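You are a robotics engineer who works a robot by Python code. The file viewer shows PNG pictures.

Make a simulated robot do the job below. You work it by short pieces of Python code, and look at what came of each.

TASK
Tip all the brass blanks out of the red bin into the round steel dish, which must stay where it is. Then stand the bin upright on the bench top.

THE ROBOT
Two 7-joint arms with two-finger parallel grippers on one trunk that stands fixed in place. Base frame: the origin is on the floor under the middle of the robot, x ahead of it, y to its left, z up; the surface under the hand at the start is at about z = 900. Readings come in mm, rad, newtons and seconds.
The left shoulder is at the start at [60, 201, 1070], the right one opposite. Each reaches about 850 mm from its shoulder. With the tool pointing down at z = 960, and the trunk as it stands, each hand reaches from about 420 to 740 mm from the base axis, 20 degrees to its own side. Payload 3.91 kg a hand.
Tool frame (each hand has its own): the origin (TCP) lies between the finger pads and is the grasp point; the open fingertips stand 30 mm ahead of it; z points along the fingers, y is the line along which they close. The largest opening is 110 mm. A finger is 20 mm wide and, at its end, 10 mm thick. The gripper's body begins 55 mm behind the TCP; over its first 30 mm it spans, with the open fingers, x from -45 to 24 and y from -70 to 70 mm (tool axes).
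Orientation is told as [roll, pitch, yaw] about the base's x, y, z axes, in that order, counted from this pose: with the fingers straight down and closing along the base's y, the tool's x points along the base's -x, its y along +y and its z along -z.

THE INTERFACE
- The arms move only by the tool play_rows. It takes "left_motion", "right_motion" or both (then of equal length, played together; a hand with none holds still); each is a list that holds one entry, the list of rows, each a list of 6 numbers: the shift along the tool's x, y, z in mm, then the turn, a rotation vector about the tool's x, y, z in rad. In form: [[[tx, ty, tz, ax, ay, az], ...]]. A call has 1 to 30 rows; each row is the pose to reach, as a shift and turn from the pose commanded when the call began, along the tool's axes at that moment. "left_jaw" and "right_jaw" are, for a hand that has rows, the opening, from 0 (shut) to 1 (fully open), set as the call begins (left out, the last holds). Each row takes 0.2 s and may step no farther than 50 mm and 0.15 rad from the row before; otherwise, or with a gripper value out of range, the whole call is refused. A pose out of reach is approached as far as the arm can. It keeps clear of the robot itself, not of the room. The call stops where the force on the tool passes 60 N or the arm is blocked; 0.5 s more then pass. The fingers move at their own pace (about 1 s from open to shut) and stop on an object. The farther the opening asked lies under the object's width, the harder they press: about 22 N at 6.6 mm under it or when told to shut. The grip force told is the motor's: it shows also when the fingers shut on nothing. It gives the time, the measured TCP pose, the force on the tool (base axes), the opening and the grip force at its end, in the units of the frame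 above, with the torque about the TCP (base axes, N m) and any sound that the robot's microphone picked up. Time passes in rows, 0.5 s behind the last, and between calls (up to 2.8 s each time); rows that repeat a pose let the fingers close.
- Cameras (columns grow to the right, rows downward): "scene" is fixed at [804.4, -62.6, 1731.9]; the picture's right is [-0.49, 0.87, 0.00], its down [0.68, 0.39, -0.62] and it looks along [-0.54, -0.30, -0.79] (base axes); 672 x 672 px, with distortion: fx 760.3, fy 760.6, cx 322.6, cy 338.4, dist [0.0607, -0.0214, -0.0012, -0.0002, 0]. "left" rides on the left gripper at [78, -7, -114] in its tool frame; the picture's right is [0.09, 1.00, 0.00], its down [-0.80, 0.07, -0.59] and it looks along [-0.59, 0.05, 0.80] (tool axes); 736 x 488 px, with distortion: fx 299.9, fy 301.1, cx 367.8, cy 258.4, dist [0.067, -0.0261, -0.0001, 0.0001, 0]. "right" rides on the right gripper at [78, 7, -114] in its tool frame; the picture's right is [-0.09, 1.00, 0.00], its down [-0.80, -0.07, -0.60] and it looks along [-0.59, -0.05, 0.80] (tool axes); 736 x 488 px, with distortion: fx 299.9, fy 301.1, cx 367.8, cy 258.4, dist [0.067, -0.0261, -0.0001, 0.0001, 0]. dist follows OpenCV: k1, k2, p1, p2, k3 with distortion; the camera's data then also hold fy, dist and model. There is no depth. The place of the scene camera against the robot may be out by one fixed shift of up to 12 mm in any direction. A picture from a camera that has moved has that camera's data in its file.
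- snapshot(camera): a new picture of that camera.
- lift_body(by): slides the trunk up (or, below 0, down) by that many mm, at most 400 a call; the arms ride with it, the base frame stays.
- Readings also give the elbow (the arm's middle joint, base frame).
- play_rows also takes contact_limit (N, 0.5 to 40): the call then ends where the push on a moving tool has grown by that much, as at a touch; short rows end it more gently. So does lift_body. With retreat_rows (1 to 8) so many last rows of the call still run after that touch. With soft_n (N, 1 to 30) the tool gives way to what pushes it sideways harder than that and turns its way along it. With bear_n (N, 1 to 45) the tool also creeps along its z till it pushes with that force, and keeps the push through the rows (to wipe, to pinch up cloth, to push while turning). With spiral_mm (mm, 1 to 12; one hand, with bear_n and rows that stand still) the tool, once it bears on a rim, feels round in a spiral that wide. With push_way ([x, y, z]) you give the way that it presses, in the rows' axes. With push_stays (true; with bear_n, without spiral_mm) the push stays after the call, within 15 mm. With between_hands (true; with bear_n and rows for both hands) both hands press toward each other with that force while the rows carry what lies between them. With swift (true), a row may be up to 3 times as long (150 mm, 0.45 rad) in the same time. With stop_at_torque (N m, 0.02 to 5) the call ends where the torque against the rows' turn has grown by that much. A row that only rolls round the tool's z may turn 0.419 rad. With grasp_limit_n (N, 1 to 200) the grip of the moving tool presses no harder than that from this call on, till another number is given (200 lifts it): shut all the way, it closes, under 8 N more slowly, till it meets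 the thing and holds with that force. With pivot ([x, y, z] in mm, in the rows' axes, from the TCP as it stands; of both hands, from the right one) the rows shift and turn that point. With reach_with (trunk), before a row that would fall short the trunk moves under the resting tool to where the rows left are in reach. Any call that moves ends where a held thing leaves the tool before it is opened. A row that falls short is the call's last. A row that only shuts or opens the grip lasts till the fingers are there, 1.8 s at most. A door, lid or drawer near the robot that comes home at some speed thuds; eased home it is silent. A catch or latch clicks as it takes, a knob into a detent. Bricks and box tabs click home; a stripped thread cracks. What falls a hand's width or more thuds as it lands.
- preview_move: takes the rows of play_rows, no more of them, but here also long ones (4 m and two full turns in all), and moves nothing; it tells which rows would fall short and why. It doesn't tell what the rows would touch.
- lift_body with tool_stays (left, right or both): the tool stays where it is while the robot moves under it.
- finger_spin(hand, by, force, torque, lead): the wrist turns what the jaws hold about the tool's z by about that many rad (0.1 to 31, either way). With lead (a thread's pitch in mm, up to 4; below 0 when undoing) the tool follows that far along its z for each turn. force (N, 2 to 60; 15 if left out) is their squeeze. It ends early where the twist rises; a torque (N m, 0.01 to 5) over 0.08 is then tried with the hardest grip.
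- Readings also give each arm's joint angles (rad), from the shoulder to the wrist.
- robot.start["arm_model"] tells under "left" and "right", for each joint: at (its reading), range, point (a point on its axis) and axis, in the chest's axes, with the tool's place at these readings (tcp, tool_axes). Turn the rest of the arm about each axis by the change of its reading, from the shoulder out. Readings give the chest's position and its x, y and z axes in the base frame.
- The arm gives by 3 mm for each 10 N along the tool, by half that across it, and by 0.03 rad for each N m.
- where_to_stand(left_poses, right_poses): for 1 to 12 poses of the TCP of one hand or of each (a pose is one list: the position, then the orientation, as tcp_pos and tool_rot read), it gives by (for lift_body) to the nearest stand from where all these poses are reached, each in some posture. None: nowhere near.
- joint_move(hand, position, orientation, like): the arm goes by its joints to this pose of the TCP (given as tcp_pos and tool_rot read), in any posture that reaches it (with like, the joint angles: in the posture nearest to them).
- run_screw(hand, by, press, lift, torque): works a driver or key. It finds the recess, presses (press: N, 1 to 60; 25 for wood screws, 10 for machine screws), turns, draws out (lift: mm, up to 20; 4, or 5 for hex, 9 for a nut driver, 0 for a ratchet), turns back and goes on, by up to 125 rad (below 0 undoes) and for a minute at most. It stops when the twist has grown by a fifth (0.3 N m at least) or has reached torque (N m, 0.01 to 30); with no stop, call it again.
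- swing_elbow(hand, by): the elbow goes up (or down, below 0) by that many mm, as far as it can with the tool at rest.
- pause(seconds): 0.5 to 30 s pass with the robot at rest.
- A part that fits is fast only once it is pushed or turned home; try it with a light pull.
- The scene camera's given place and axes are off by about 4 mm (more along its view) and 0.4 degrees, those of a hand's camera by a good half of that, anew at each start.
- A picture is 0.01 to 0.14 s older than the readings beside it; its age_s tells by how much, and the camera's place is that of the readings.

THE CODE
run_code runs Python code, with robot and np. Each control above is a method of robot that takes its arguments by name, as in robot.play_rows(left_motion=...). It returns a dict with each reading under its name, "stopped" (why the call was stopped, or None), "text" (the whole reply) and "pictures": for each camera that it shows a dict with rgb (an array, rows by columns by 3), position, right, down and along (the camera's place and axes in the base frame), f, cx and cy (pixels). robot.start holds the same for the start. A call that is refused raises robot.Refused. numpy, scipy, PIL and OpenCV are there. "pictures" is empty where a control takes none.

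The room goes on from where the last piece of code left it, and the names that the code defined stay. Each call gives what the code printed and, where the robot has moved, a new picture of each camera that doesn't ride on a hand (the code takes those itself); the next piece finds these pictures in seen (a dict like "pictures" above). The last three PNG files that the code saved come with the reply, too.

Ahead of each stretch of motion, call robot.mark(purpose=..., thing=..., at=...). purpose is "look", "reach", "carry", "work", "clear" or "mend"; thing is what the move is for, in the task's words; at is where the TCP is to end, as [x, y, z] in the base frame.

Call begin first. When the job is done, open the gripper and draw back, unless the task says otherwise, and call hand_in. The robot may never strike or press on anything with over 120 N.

Request:
begin()

```text
The code runs in /workdir/runs/start0.
t: 0.0
left_tcp_pos: [375.1, -41.9, 1201.8]
left_tool_rot: [0.001, 0.001, -0.002]
left_wrist_force: [0.0, -0.1, -0.6]
left_wrist_torque: [-0.02, -0.03, 0.0]
left_gripper_width: 109.8
left_grasp_force: 0.2
left_joint angles: [-0.826, 0.492, 0.009, 1.283, -0.237, 1.628, 0.852]
left_elbow: [168.8, 192.2, 1389.6]
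right_tcp_pos: [357.4, -369.8, 1230.4]
right_tool_rot: [0.001, 0.001, -0.001]
right_wrist_force: [-0.9, 0.2, -0.4]
right_wrist_torque: [-0.01, 0.04, 0.04]
right_gripper_width: 109.9
right_grasp_force: 0.0
right_joint angles: [0.291, -0.023, 0.18, 1.386, -0.347, 1.73, -0.175]
right_elbow: [51.2, -316.6, 1388.7]
trunk travel left (down, up): [-514.0, 76.0]
chest position: [1.3, -0.5, 1069.8]
chest axes: [[1.0, -0.0004, -0.0013], [0.0004, 1.0, 0.0009], [0.0013, -0.0009, 1.0]]
at 0 s; pictures: scene
```

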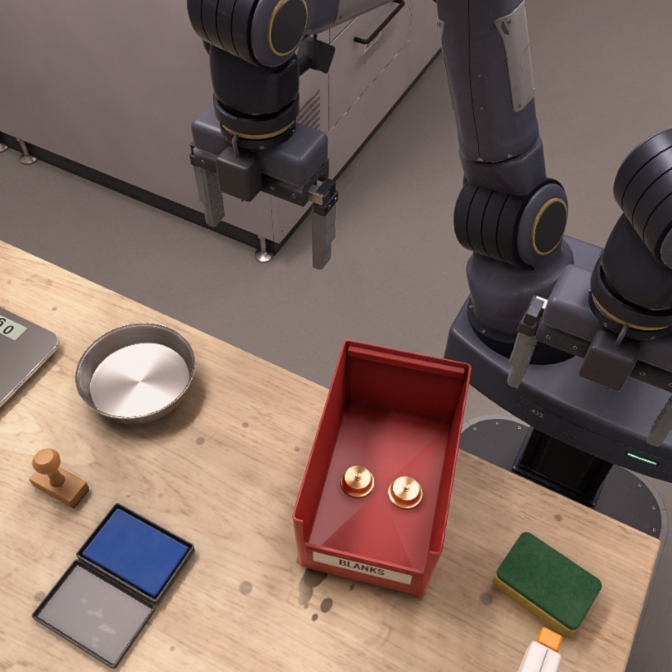

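```python
from PIL import Image
import cv2, json
print(robot.start.keys())
def save(p,name,scale=1):
    im=Image.fromarray(p['rgb'] if isinstance(p,dict) else p)
    if scale!=1: im=im.resize((int(im.width*scale),int(im.height*scale)),Image.LANCZOS)
    im.save(name)
S0=robot.start['pictures']['scene']
print({k:v for k,v in S0.items() if k!='rgb'})
rl=robot.snapshot(camera='left'); rr=robot.snapshot(camera='right')
L0=rl['pictures']['left']; R0=rr['pictures']['right']
print({k:v for k,v in L0.items() if k!='rgb'})
print({k:v for k,v in R0.items() if k!='rgb'})
save(L0,'l0.png',1.6);save(R0,'r0.png',1.6);save(S0,'s0.png',2)
print(robot.start['arm_model'])
```

```text
dict_keys(['stopped', 'text', 't', 'left_tcp_pos', 'left_tool_rot', 'left_wrist_force', 'left_wrist_torque', 'left_gripper_width', 'left_grasp_force', 'left_joint angles', 'left_elbow', 'right_tcp_pos', 'right_tool_rot', 'right_wrist_force', 'right_wrist_torque', 'right_gripper_width', 'right_grasp_force', 'right_joint angles', 'right_elbow', 'trunk travel left (down, up)', 'chest position', 'chest axes', 'pictures', 'arm_model'])
{'position': array([ 804.4,  -62.6, 1731.9]), 'right': array([-0.4916,  0.8708,  0.    ]), 'down': array([ 0.6836,  0.3859, -0.6195]), 'along': array([-0.5394, -0.3045, -0.785 ]), 'f': 760.3, 'cx': 322.6, 'cy': 338.4, 'fy': 760.6, 'dist': array([ 0.0607, -0.0214, -0.0012, -0.0002,  0.    ]), 'model': 'radial', 'age_s': 0.044}
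{'position': array([ 296.3,  -49. , 1317.1]), 'right': array([-0.087 ,  0.9962, -0.    ]), 'down': array([0.8012, 0.0699, 0.5942]), 'along': array([ 0.592 ,  0.0516, -0.8043]), 'f': 299.9, 'cx': 367.8, 'cy': 258.4, 'fy': 301.1, 'dist': array([ 0.067 , -0.0261, -0.0001,  0.0001,  0.    ]), 'model': 'radial', 'age_s': 0.045}
{'position': array([ 280.4, -362.7, 1345.6]), 'right': array([0.0883, 0.9961, 0.0017]), 'down': array([ 0.8017, -0.0721,  0.5935]), 'along': array([ 0.5913, -0.0511, -0.8048]), 'f': 299.9, 'cx': 367.8, 'cy': 258.4, 'fy': 301.1, 'dist': array([ 0.067 , -0.0261, -0.0001,  0.0001,  0.    ]), 'model': 'radial', 'age_s': 0.036}
{'left': {'at': [-0.82589, 0.49183, 0.00855, 1.28264, -0.23754, 1.62892, 0.85155], 'range': [[-2.25147, 2.25147], [-1.46608, 2.05949], [-2.56563, 2.56563], [0.03491, 2.6529], [-2.86234, 2.86234], [-2.00713, 2.00713], [-3.00197, 3.00197]], 'point': [[58.8, 147.0, -151.0], [58.7, 202.4, 0.1], [91.0, 200.0, 96.2], [166.4, 194.6, 320.4], [232.1, 119.6, 326.4], [371.6, -39.7, 339.2], [371.8, -39.7, 269.2]], 'axis': [[-0.0012, 0.3437, 0.9391], [0.7355, 0.6366, -0.2321], [-0.3189, 0.023, -0.9475], [0.7406, 0.6299, -0.234], [-0.6577, 0.7509, -0.0603], [0.7522, 0.6589, 0.0009], [-0.0021, 0.001, 1.0]], 'slides': [False, False, False, False, False, False, False], 'tcp': [372.1, -39.9, 134.2], 'tool_axes': [[-1.0, -0.0002, -0.0021], [-0.0002, 1.0, -0.001], [0.0021, -0.001, -1.0]]}, 'right': {'at': [0.29077, -0.02339, 0.17959, 1.38527, -0.34767, 1.72875, -0.17436], 'range': [[-2.25147, 2.25147], [-1.46608, 2.05949], [-2.56563, 2.56563], [0.03491, 2.6529], [-2.86234, 2.86234], [-2.00713, 2.00713], [-3.00197, 3.00197]], 'point': [[58.8, -145.4, -150.8], [58.7, -200.4, 0.5], [56.3, -234.5, 96.0], [50.7, -313.9, 318.8], [147.7, -331.1, 334.6], [354.0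, -367.5, 368.4], [354.1, -367.6, 298.4]], 'axis': [[0.0012, 0.3421, -0.9397], [0.2862, 0.9003, 0.3281], [-0.0236, -0.3357, 0.9417], [0.1104, 0.9353, 0.3362], [0.9722, -0.1719, 0.1589], [0.1741, 0.9847, -0.0002], [0.0016, -0.0004, -1.0]], 'slides': [False, False, False, False, False, False, False], 'tcp': [354.3, -367.6, 163.4], 'tool_axes': [[-1.0, 0.0006, -0.0016], [0.0006, 1.0, -0.0004], [0.0016, -0.0004, -1.0]]}}
at 0 s; pictures: l0.png, r0.png, s0.png
```

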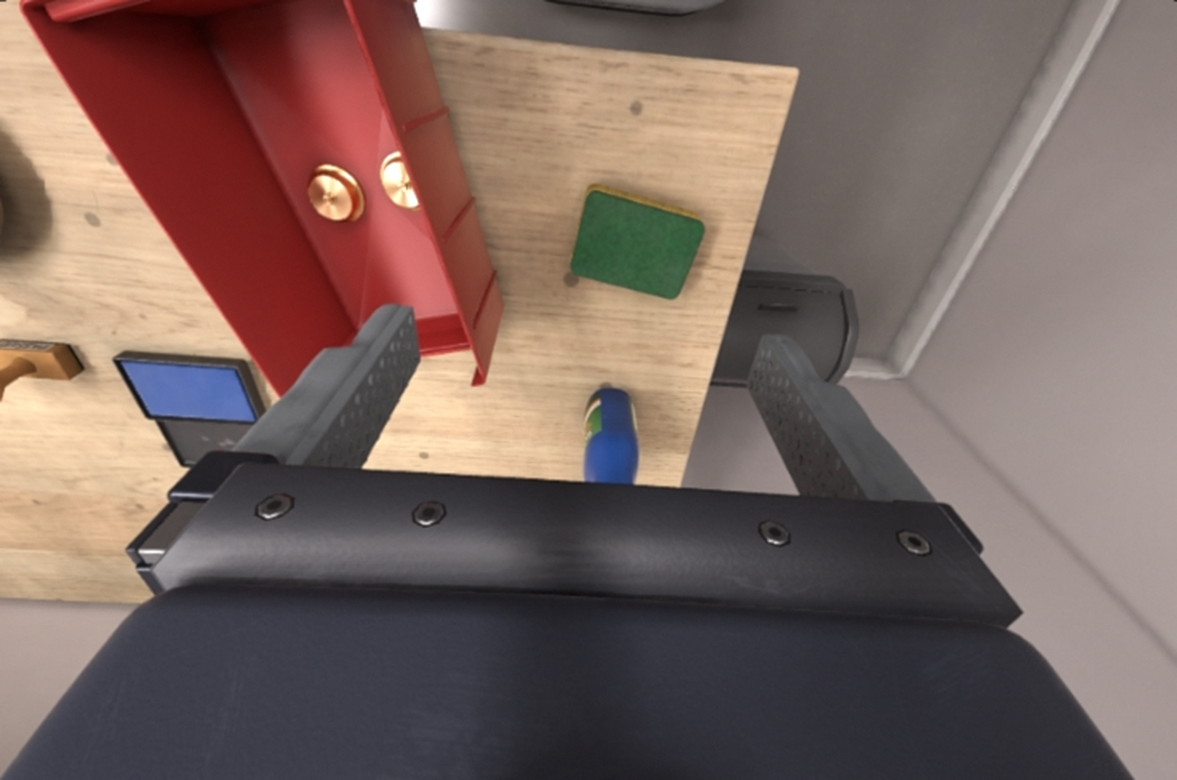

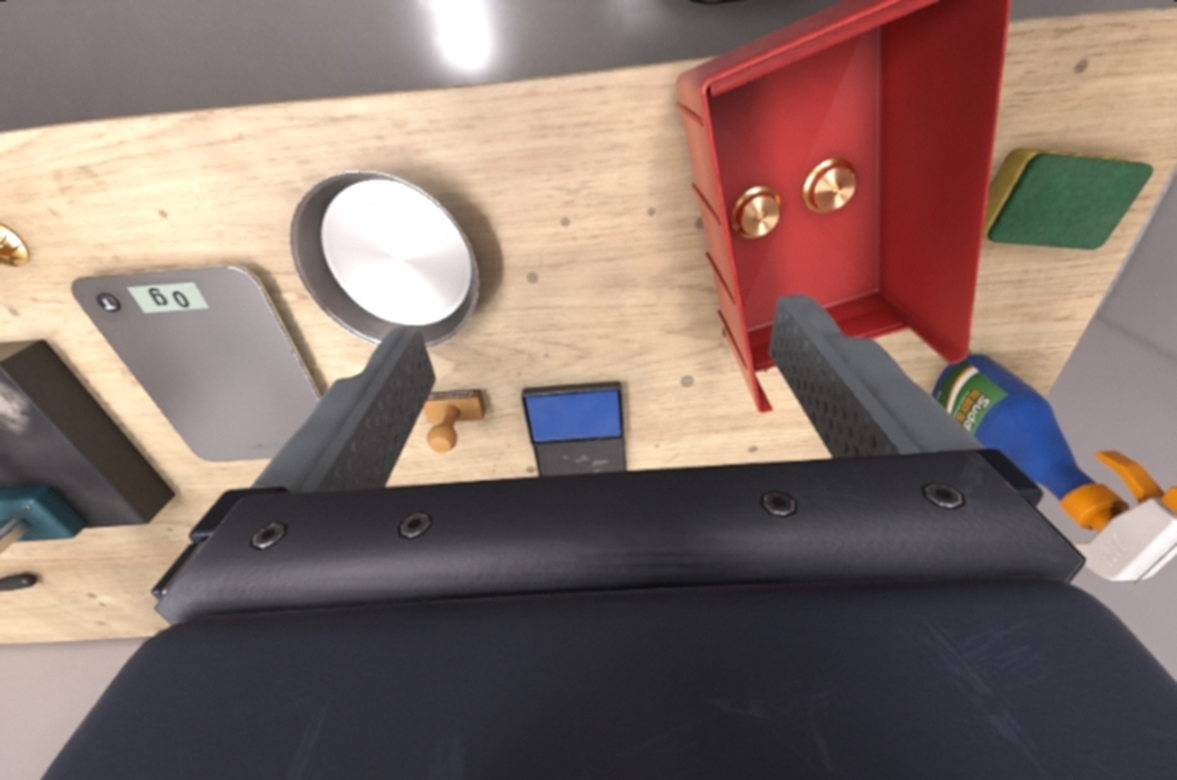

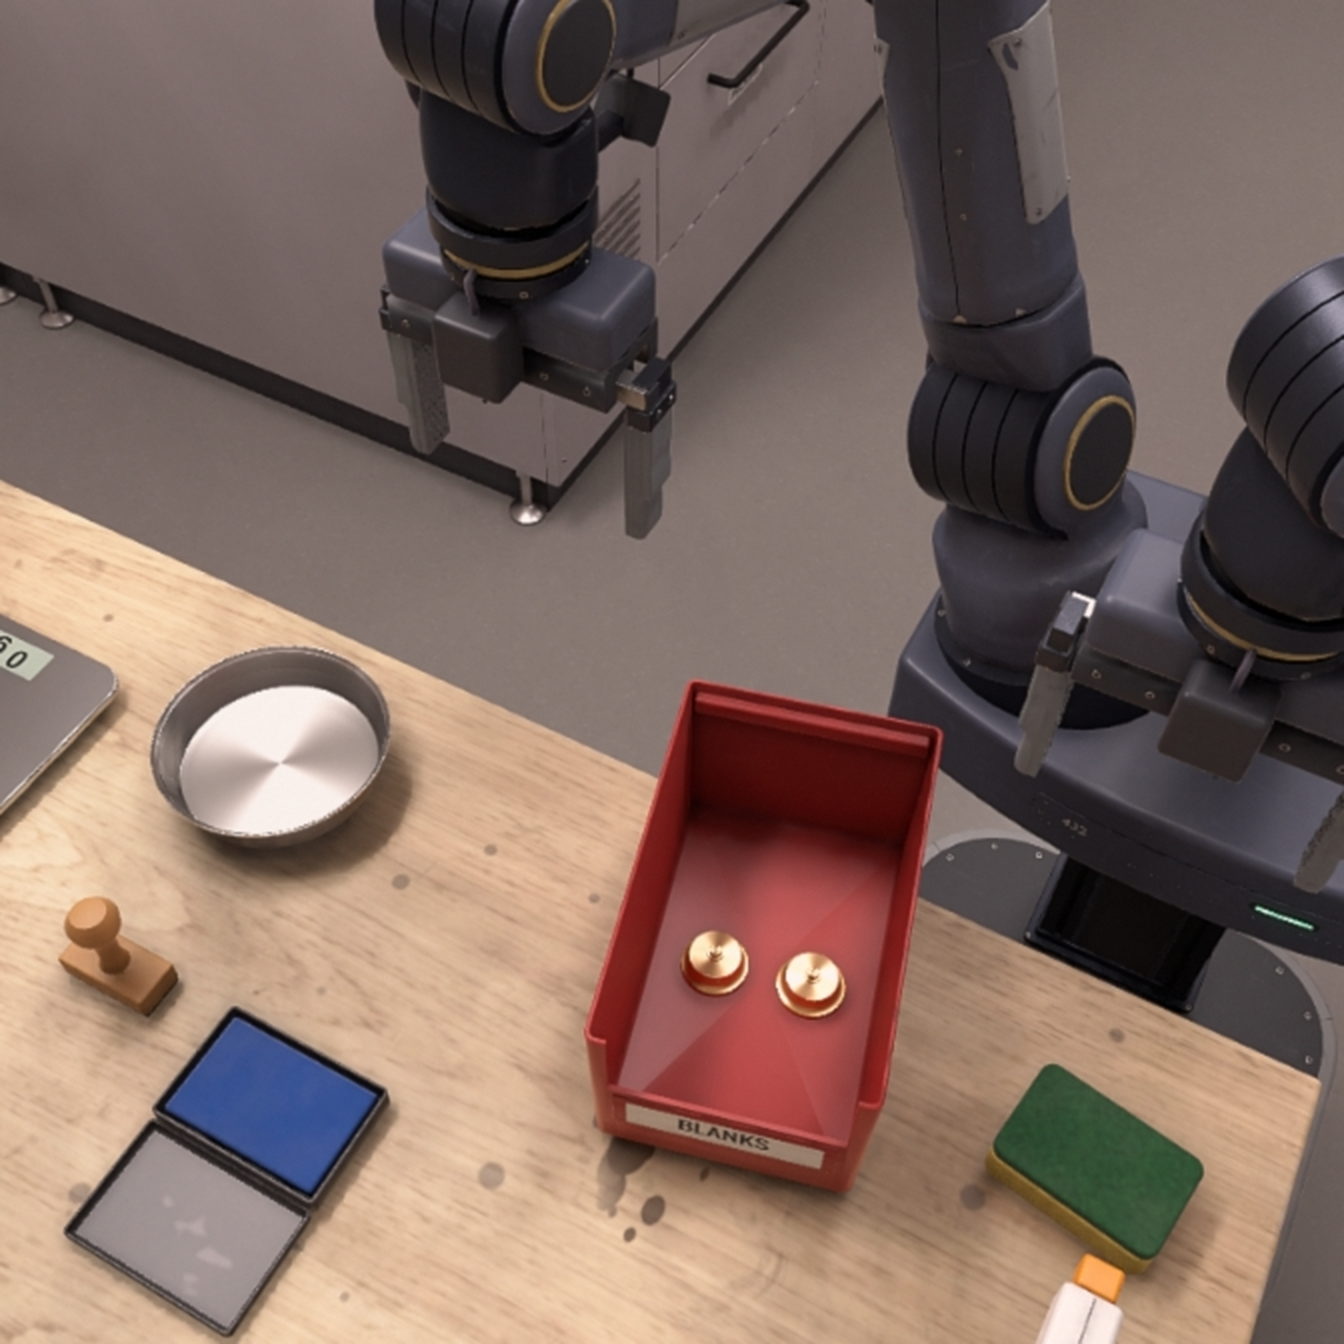

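```python
def Kd(p): return np.array([[p['f'],0,p['cx']],[0,p['fy'],p['cy']],[0,0,1]]),np.array(p['dist'])
def Rc(p): return np.array([p['right'],p['down'],p['along']])
def ray(p,uv):
    K,d=Kd(p); n=cv2.undistortPoints(np.array([[uv]],float),K,d)[0,0]
    v=Rc(p).T@np.array([n[0],n[1],1]); return np.array(p['position']),v/np.linalg.norm(v)
def onz(p,uv,z):
    o,v=ray(p,uv); return o+v*(z-o[2])/v[2]
def proj(p,X):
    X=np.atleast_2d(np.array(X,float)); K,d=Kd(p)
    c=(X-p['position'])@Rc(p).T
    uv,_=cv2.projectPoints(c,np.zeros(3),np.zeros(3),K,d); return uv[:,0,:]
def tri(*obs):
    A=np.zeros((3,3));b=np.zeros(3);rs=[]
    for p,uv in obs:
        o,v=ray(p,uv);M=np.eye(3)-np.outer(v,v);A+=M;b+=M@o;rs.append((o,v,M))
    X=np.linalg.solve(A,b)
    return X.round(1),[round(float(np.linalg.norm(M@(X-o))),1) for o,v,M in rs]
from PIL import ImageDraw
def crop(p,box,name,s=4,grid=20,marks=None,lines=None,gamma=1):
    a=p['rgb']
    if gamma!=1: a=(255*(a/255.)**gamma).astype(np.uint8)
    im=Image.fromarray(a).crop(box); im=im.resize((int(im.width*s),int(im.height*s)),Image.BICUBIC)
    d=ImageDraw.Draw(im)
    T=lambda u,v:((u-box[0]+.5)*s,(v-box[1]+.5)*s)
    if grid:
        for u in range((box[0]//grid+1)*grid,box[2],grid):
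            x,_=T(u,0); d.line([(x,0),(x,8)],fill=(0,255,255)); d.text((x+2,8),str(u),fill=(0,255,255))
            for v in range((box[1]//grid+1)*grid,box[3],grid):
                _,y=T(u,v); d.ellipse([x-1,y-1,x+1,y+1],fill=(0,255,255))
        for v in range((box[1]//grid+1)*grid,box[3],grid):
            _,y=T(0,v); d.line([(0,y),(8,y)],fill=(0,255,255)); d.text((10,y-5),str(v),fill=(0,255,255))
    for m in (marks if marks is not None else []):
        x,y=T(*m); d.ellipse([x-3,y-3,x+3,y+3],outline=(0,255,0))
    for l in (lines or []):
        d.line([T(*q) for q in l],fill=(0,255,0))
    im.save(name)
crop(S0,(280,325,490,610),'a.png',4,gamma=.7)
crop(R0,(410,0,650,270),'b.png',4,gamma=.7)
crop(L0,(0,0,340,260),'c.png',3.5,gamma=.7)
```

```text
at 0 s; pictures: a.png, b.png, c.png
```

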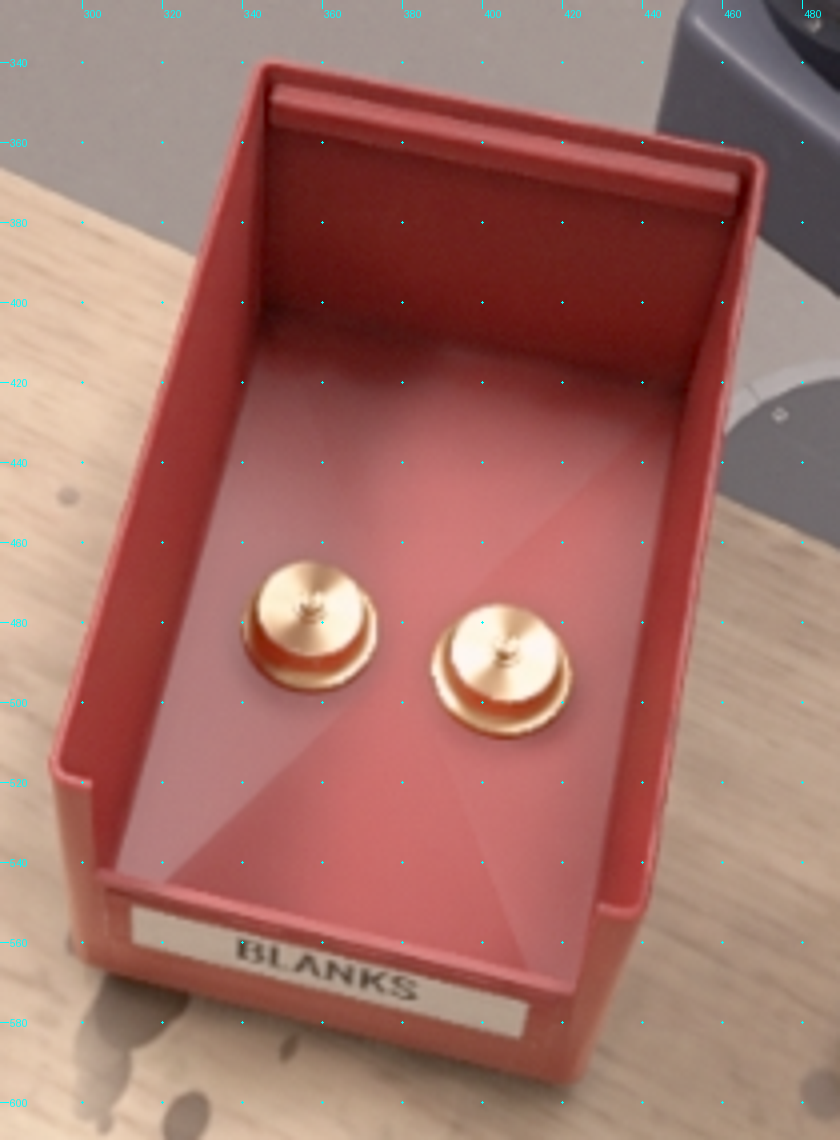

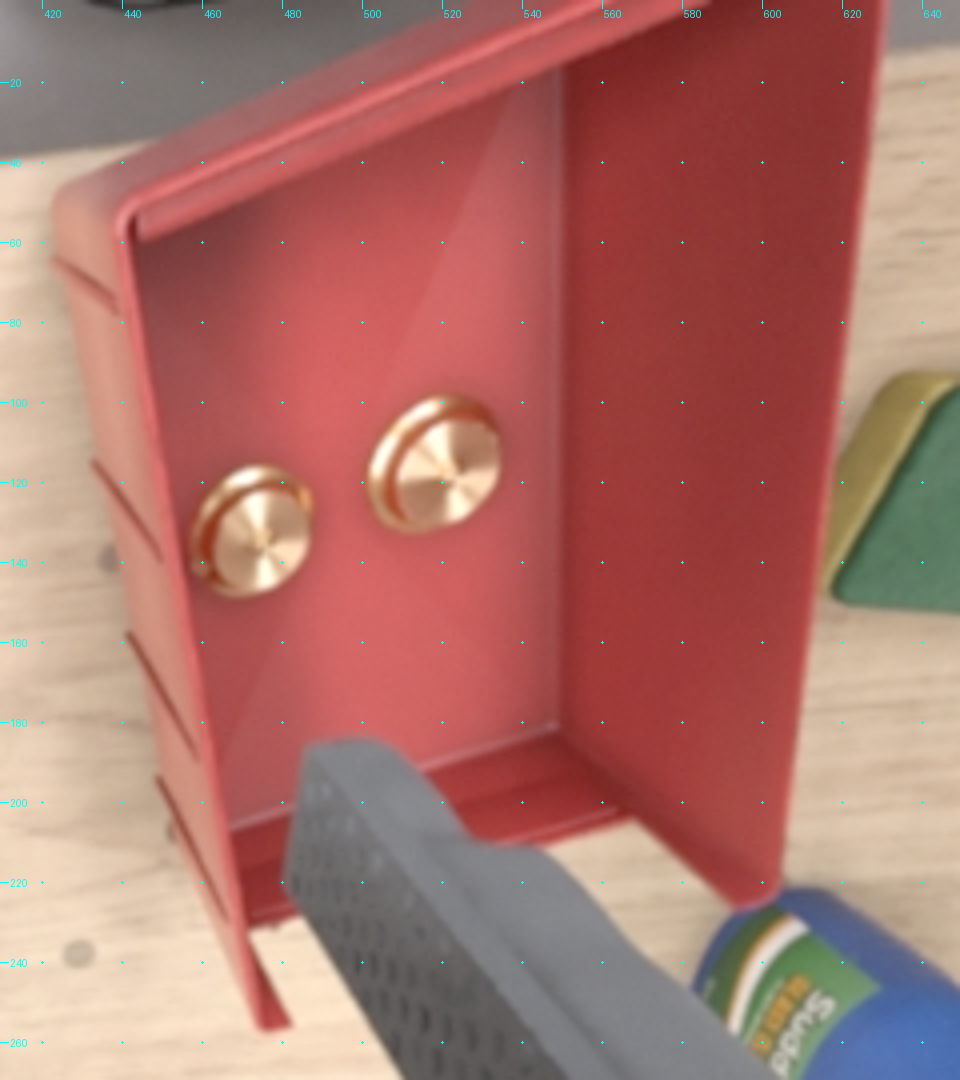

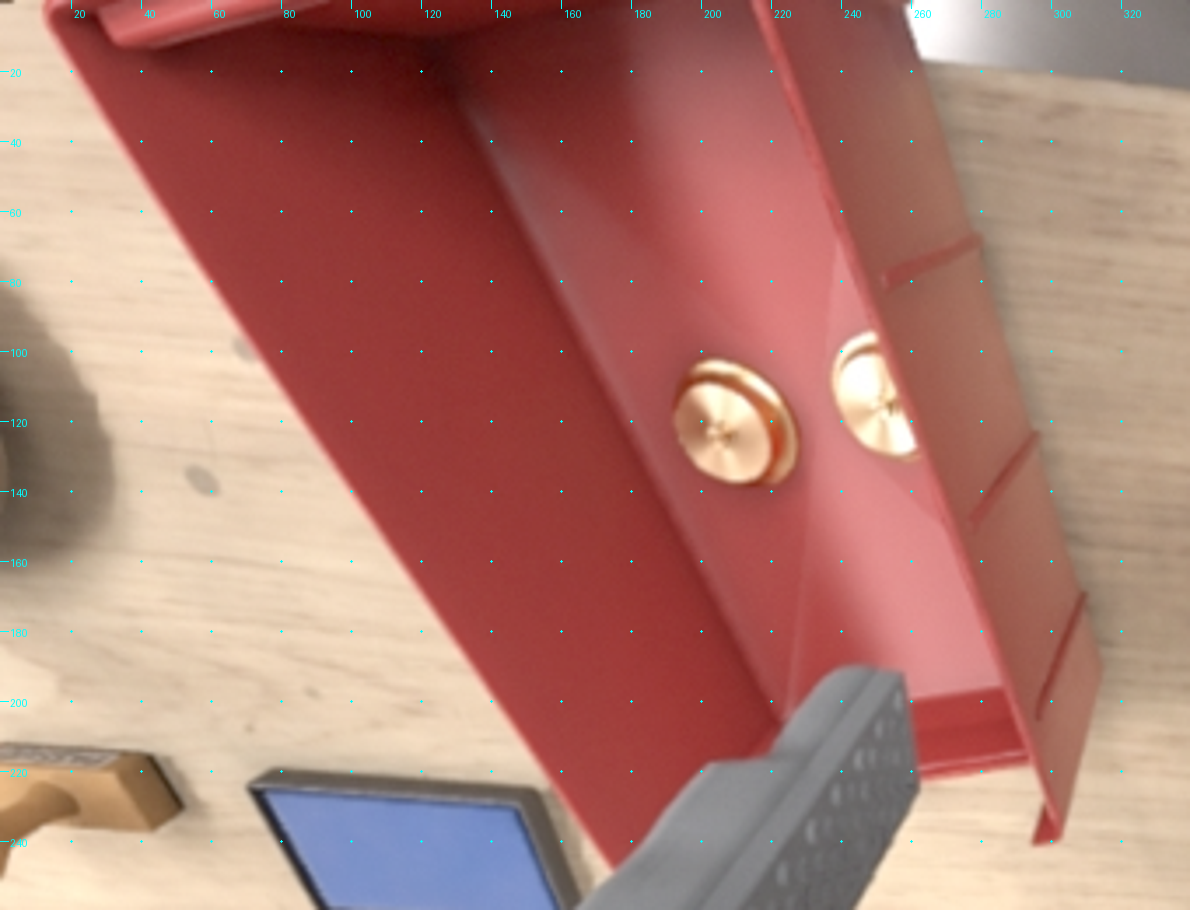

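```python
print('blank1',tri((S0,(357,476)),(R0,(475,134.5)),(L0,(205.5,123.5))))
print('blank2',tri((S0,(406,487)),(R0,(522,117)),(L0,(253,115))))
print('back right top',tri((S0,(345.5,341.5)),(R0,(440.5,52)),(L0,(14,3))))
print('front right top',tri((S0,(293.5,517)),(R0,(474.5,256))))
print('front right top in',tri((S0,(302,520)),(R0,(482,255.5))))
print('front left top',tri((S0,(439,552)),(R0,(603,223)),(L0,(302,239))))
print('front left top in',tri((S0,(429.5,551.5)),(R0,(593,226)),(L0,(295,240.5))))
print('lip left',tri((S0,(423,572)),(R0,(568,204))))
print('floor front left',tri((R0,(549,181)),(L0,(289,196))))
print('floor back right',tri((S0,(345,403)),(L0,(127,14))))
print('spot',tri((S0,(245,587.5)),(R0,(429,238))))
print('spot',tri((S0,(245.2,424.7)),(R0,(565/1.6,221/1.6))))
print('spot',tri((S0,(200,440.5)),(R0,(532/1.6,277/1.6))))
print('spot',tri((S0,(558,517)),(R0,(1081/1.6,66/1.6)),(L0,(636/1.6,107/1.6))))
print('spot',tri((S0,(486,598.5)),(L0,(571/1.6,280/1.6))))
print('table corner',tri((S0,(660,540)),(L0,(797/1.6,68/1.6))))
crop(S0,(60,310,215,440),'a.png',6,gamma=.8,grid=10)
crop(R0,(170,95,320,230),'b.png',6,gamma=.8,grid=10)
crop(S0,(290,510,450,605),'c.png',7,gamma=.8,grid=10)
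```

```text
blank1 (array([ 404.2, -235.2,  921.9]), [5.9, 6.2, 1.5])
blank2 (array([ 388.8, -178.3,  921.9]), [5.8, 5.6, 0.8])
back right top (array([ 304.4, -306.5, 1025.5]), [6.7, 6.5, 1.3])
front right top (array([ 527.8, -246.9, 1023.9]), [4.5, 4.5])
front right top in (array([ 526.9, -237.7, 1025.1]), [4.4, 4.4])
front left top (array([ 489.3, -106.7, 1027.5]), [4.7, 5.1, 1.1])
front left top in (array([ 493.1, -115.2, 1026. ]), [4.3, 4.7, 1.1])
lip left (array([ 492.4, -115.3,  970.7]), [4.9, 4.9])
floor front left (array([ 465.8, -135.1,  957.2]), [4.7, 4.7])
floor back right (array([ 307.8, -308.5,  891.9]), [1.0, 1.0])
spot (array([ 577. , -283.9,  898.1]), [4.7, 4.7])
spot (array([ 399.8, -398.6,  895.8]), [5.7, 5.7])
spot (array([ 447.5, -436.1,  894.7]), [5.3, 5.3])
spot (array([327.4, -12.3, 905.3]), [5.1, 4.4, 1.2])
spot (array([458.7, -51.5, 897.2]), [0.9, 0.9])
table corner (array([296.4,  95.4, 897. ]), [1.3, 1.3])
at 0 s; pictures: a.png, b.png, c.png
```

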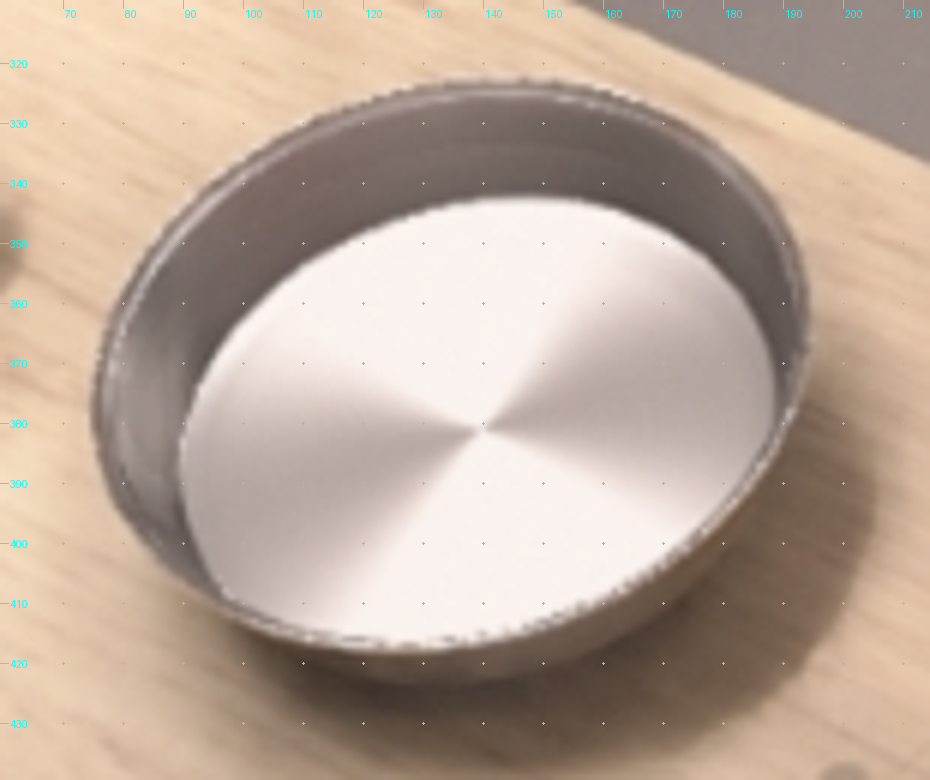

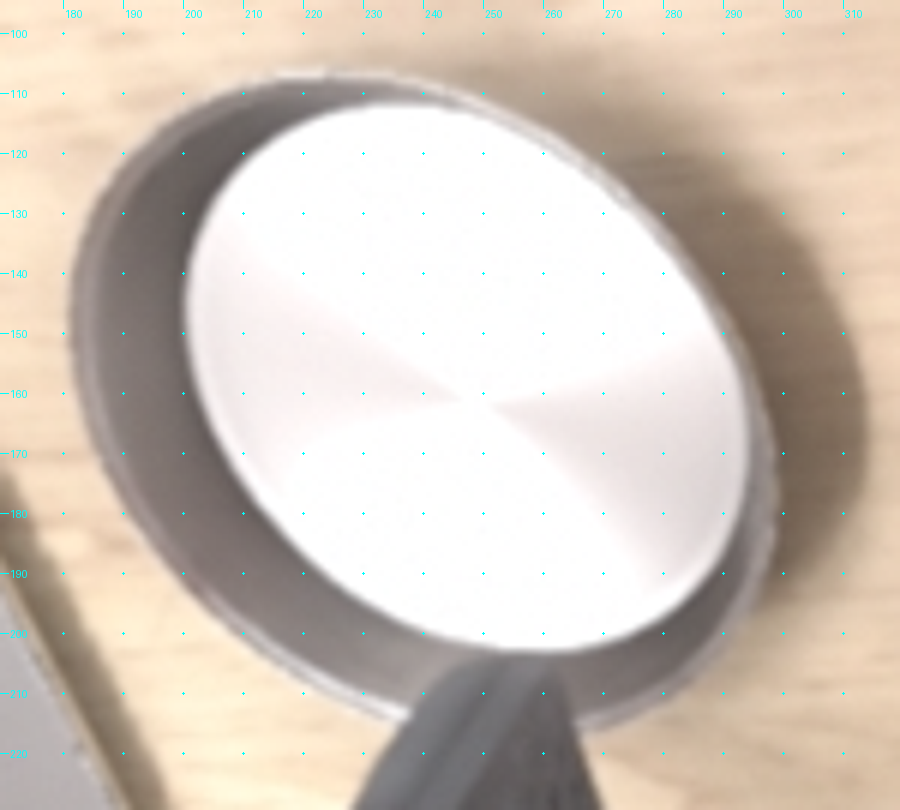

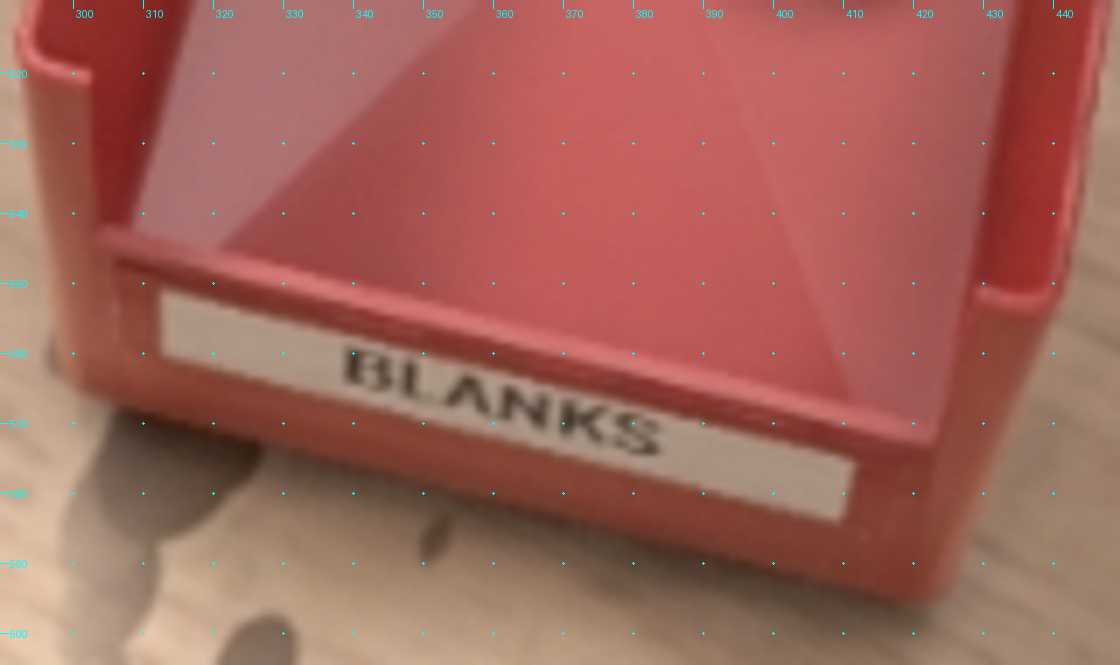

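```python
from scipy.spatial.transform import Rotation as Rot
RB=np.diag([-1.,1,-1])
def Rtool(rpy): return Rot.from_euler('xyz',rpy).as_matrix()@RB
def rpy_of(R): return Rot.from_matrix(R@RB.T).as_euler('xyz')
st=robot.start
def finger_lines(p,pos,rpy,w):
    R=Rtool(rpy);pos=np.array(pos);out=[]
    for s in(-1,1):
        pts=[[x,s*(w/2+t),30] for x,t in[(-10,0),(10,0),(10,10),(-10,10),(-10,0)]]
        out.append([tuple(q) for q in proj(p,pos+np.array(pts)@R.T)])
        for x in(-10,10):
            out.append([tuple(q) for q in proj(p,pos+np.array([[x,s*w/2,30],[x,s*w/2,-30]])@R.T)])
    return out
crop(S0,(180,140,360,290),'a.png',6,gamma=.7,grid=10,lines=finger_lines(S0,st['right_tcp_pos'],st['right_tool_rot'],110))
crop(S0,(490,290,672,460),'b.png',6,gamma=.7,grid=10,lines=finger_lines(S0,st['left_tcp_pos'],st['left_tool_rot'],110))
crop(R0,(150,160,650,330),'c.png',3,gamma=.7,grid=20,lines=finger_lines(R0,st['right_tcp_pos'],st['right_tool_rot'],110))
```

```text
at 0 s; pictures: a.png, b.png, c.png
```

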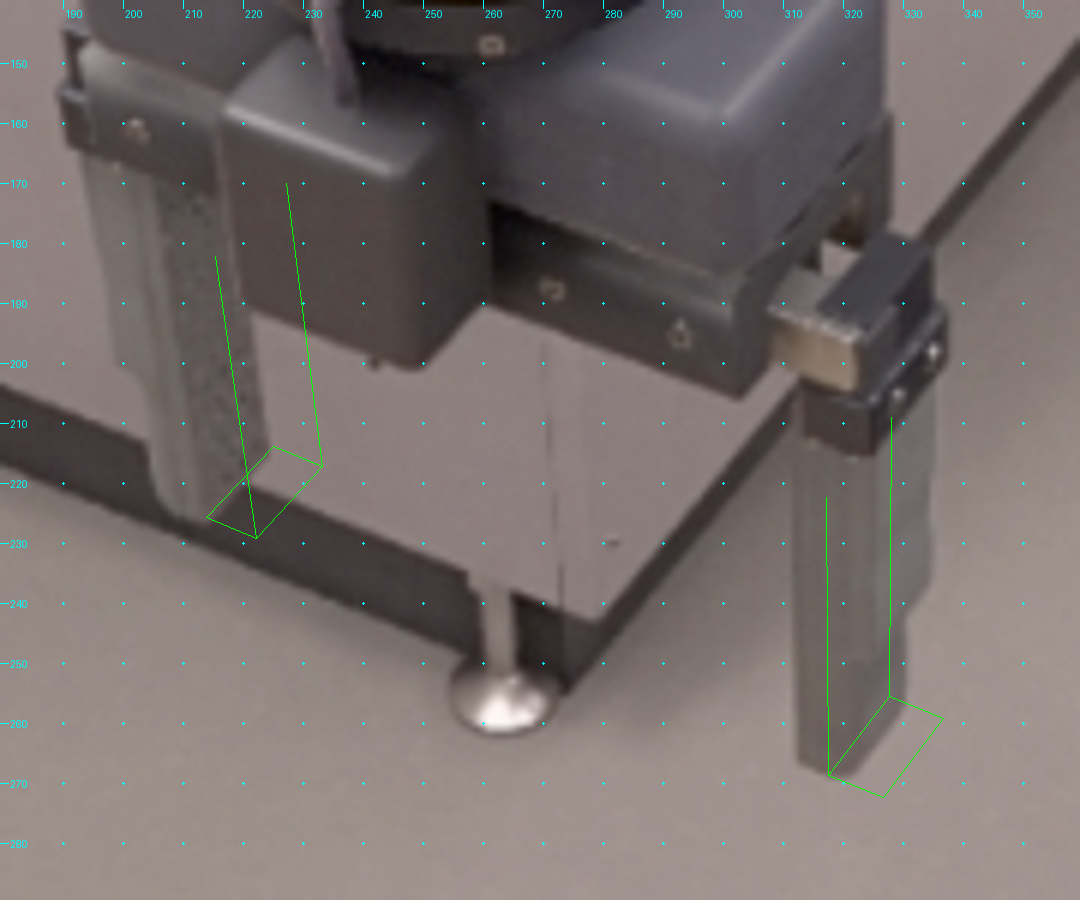

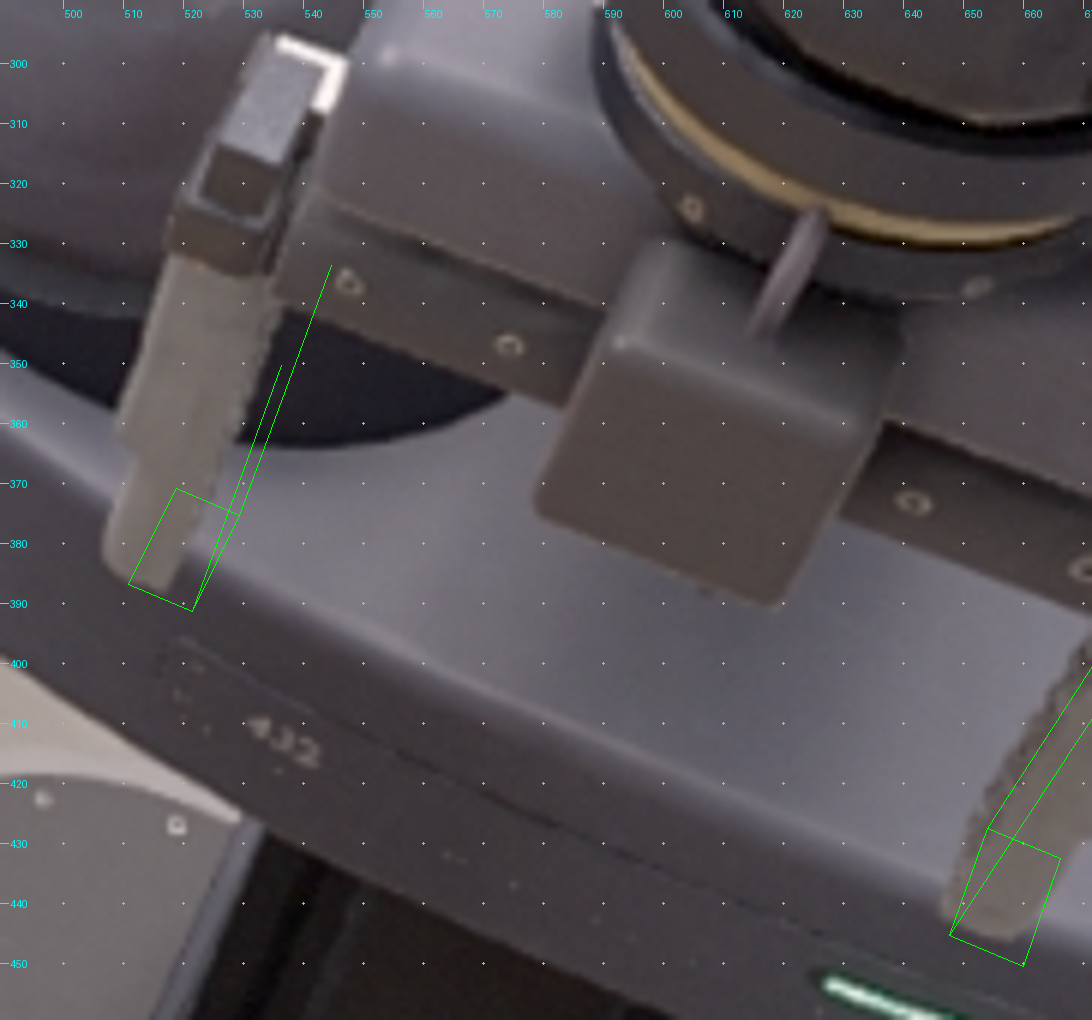

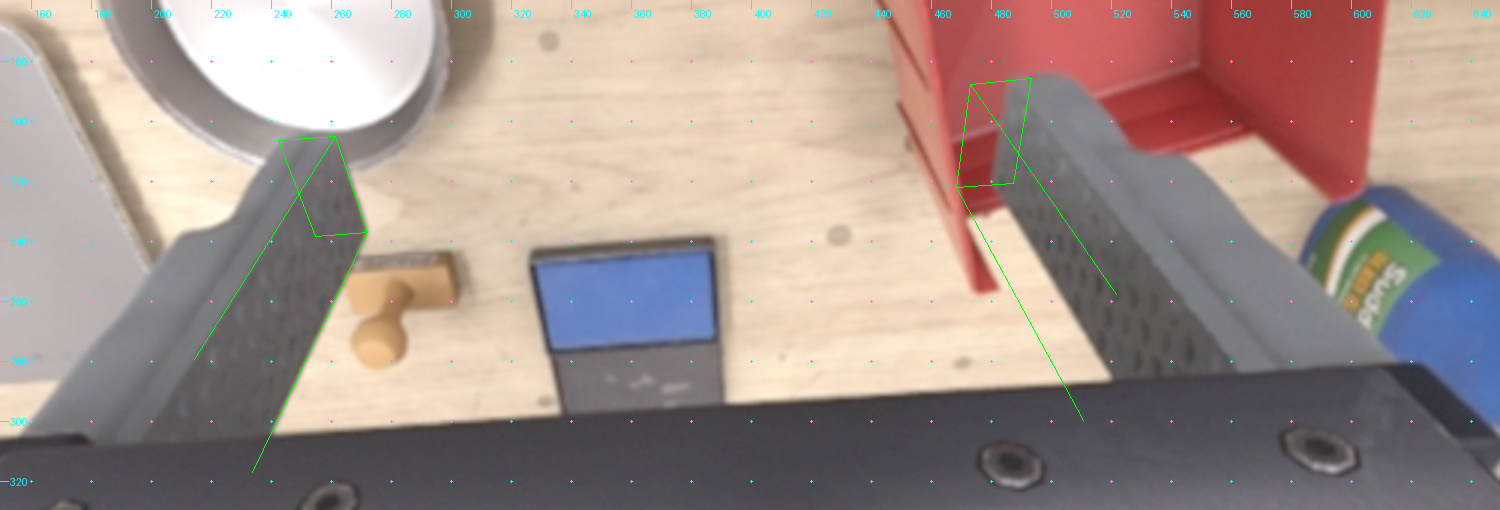

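```python
crop(S0,(0,400,340,672),'a.png',4,grid=20)
crop(R0,(250,110,460,305),'b.png',5,grid=10)
crop(L0,(220,0,560,300),'c.png',4,gamma=.8,grid=20,lines=finger_lines(L0,st['left_tcp_pos'],st['left_tool_rot'],110))
```

```text
at 0 s; pictures: a.png, b.png, c.png
```

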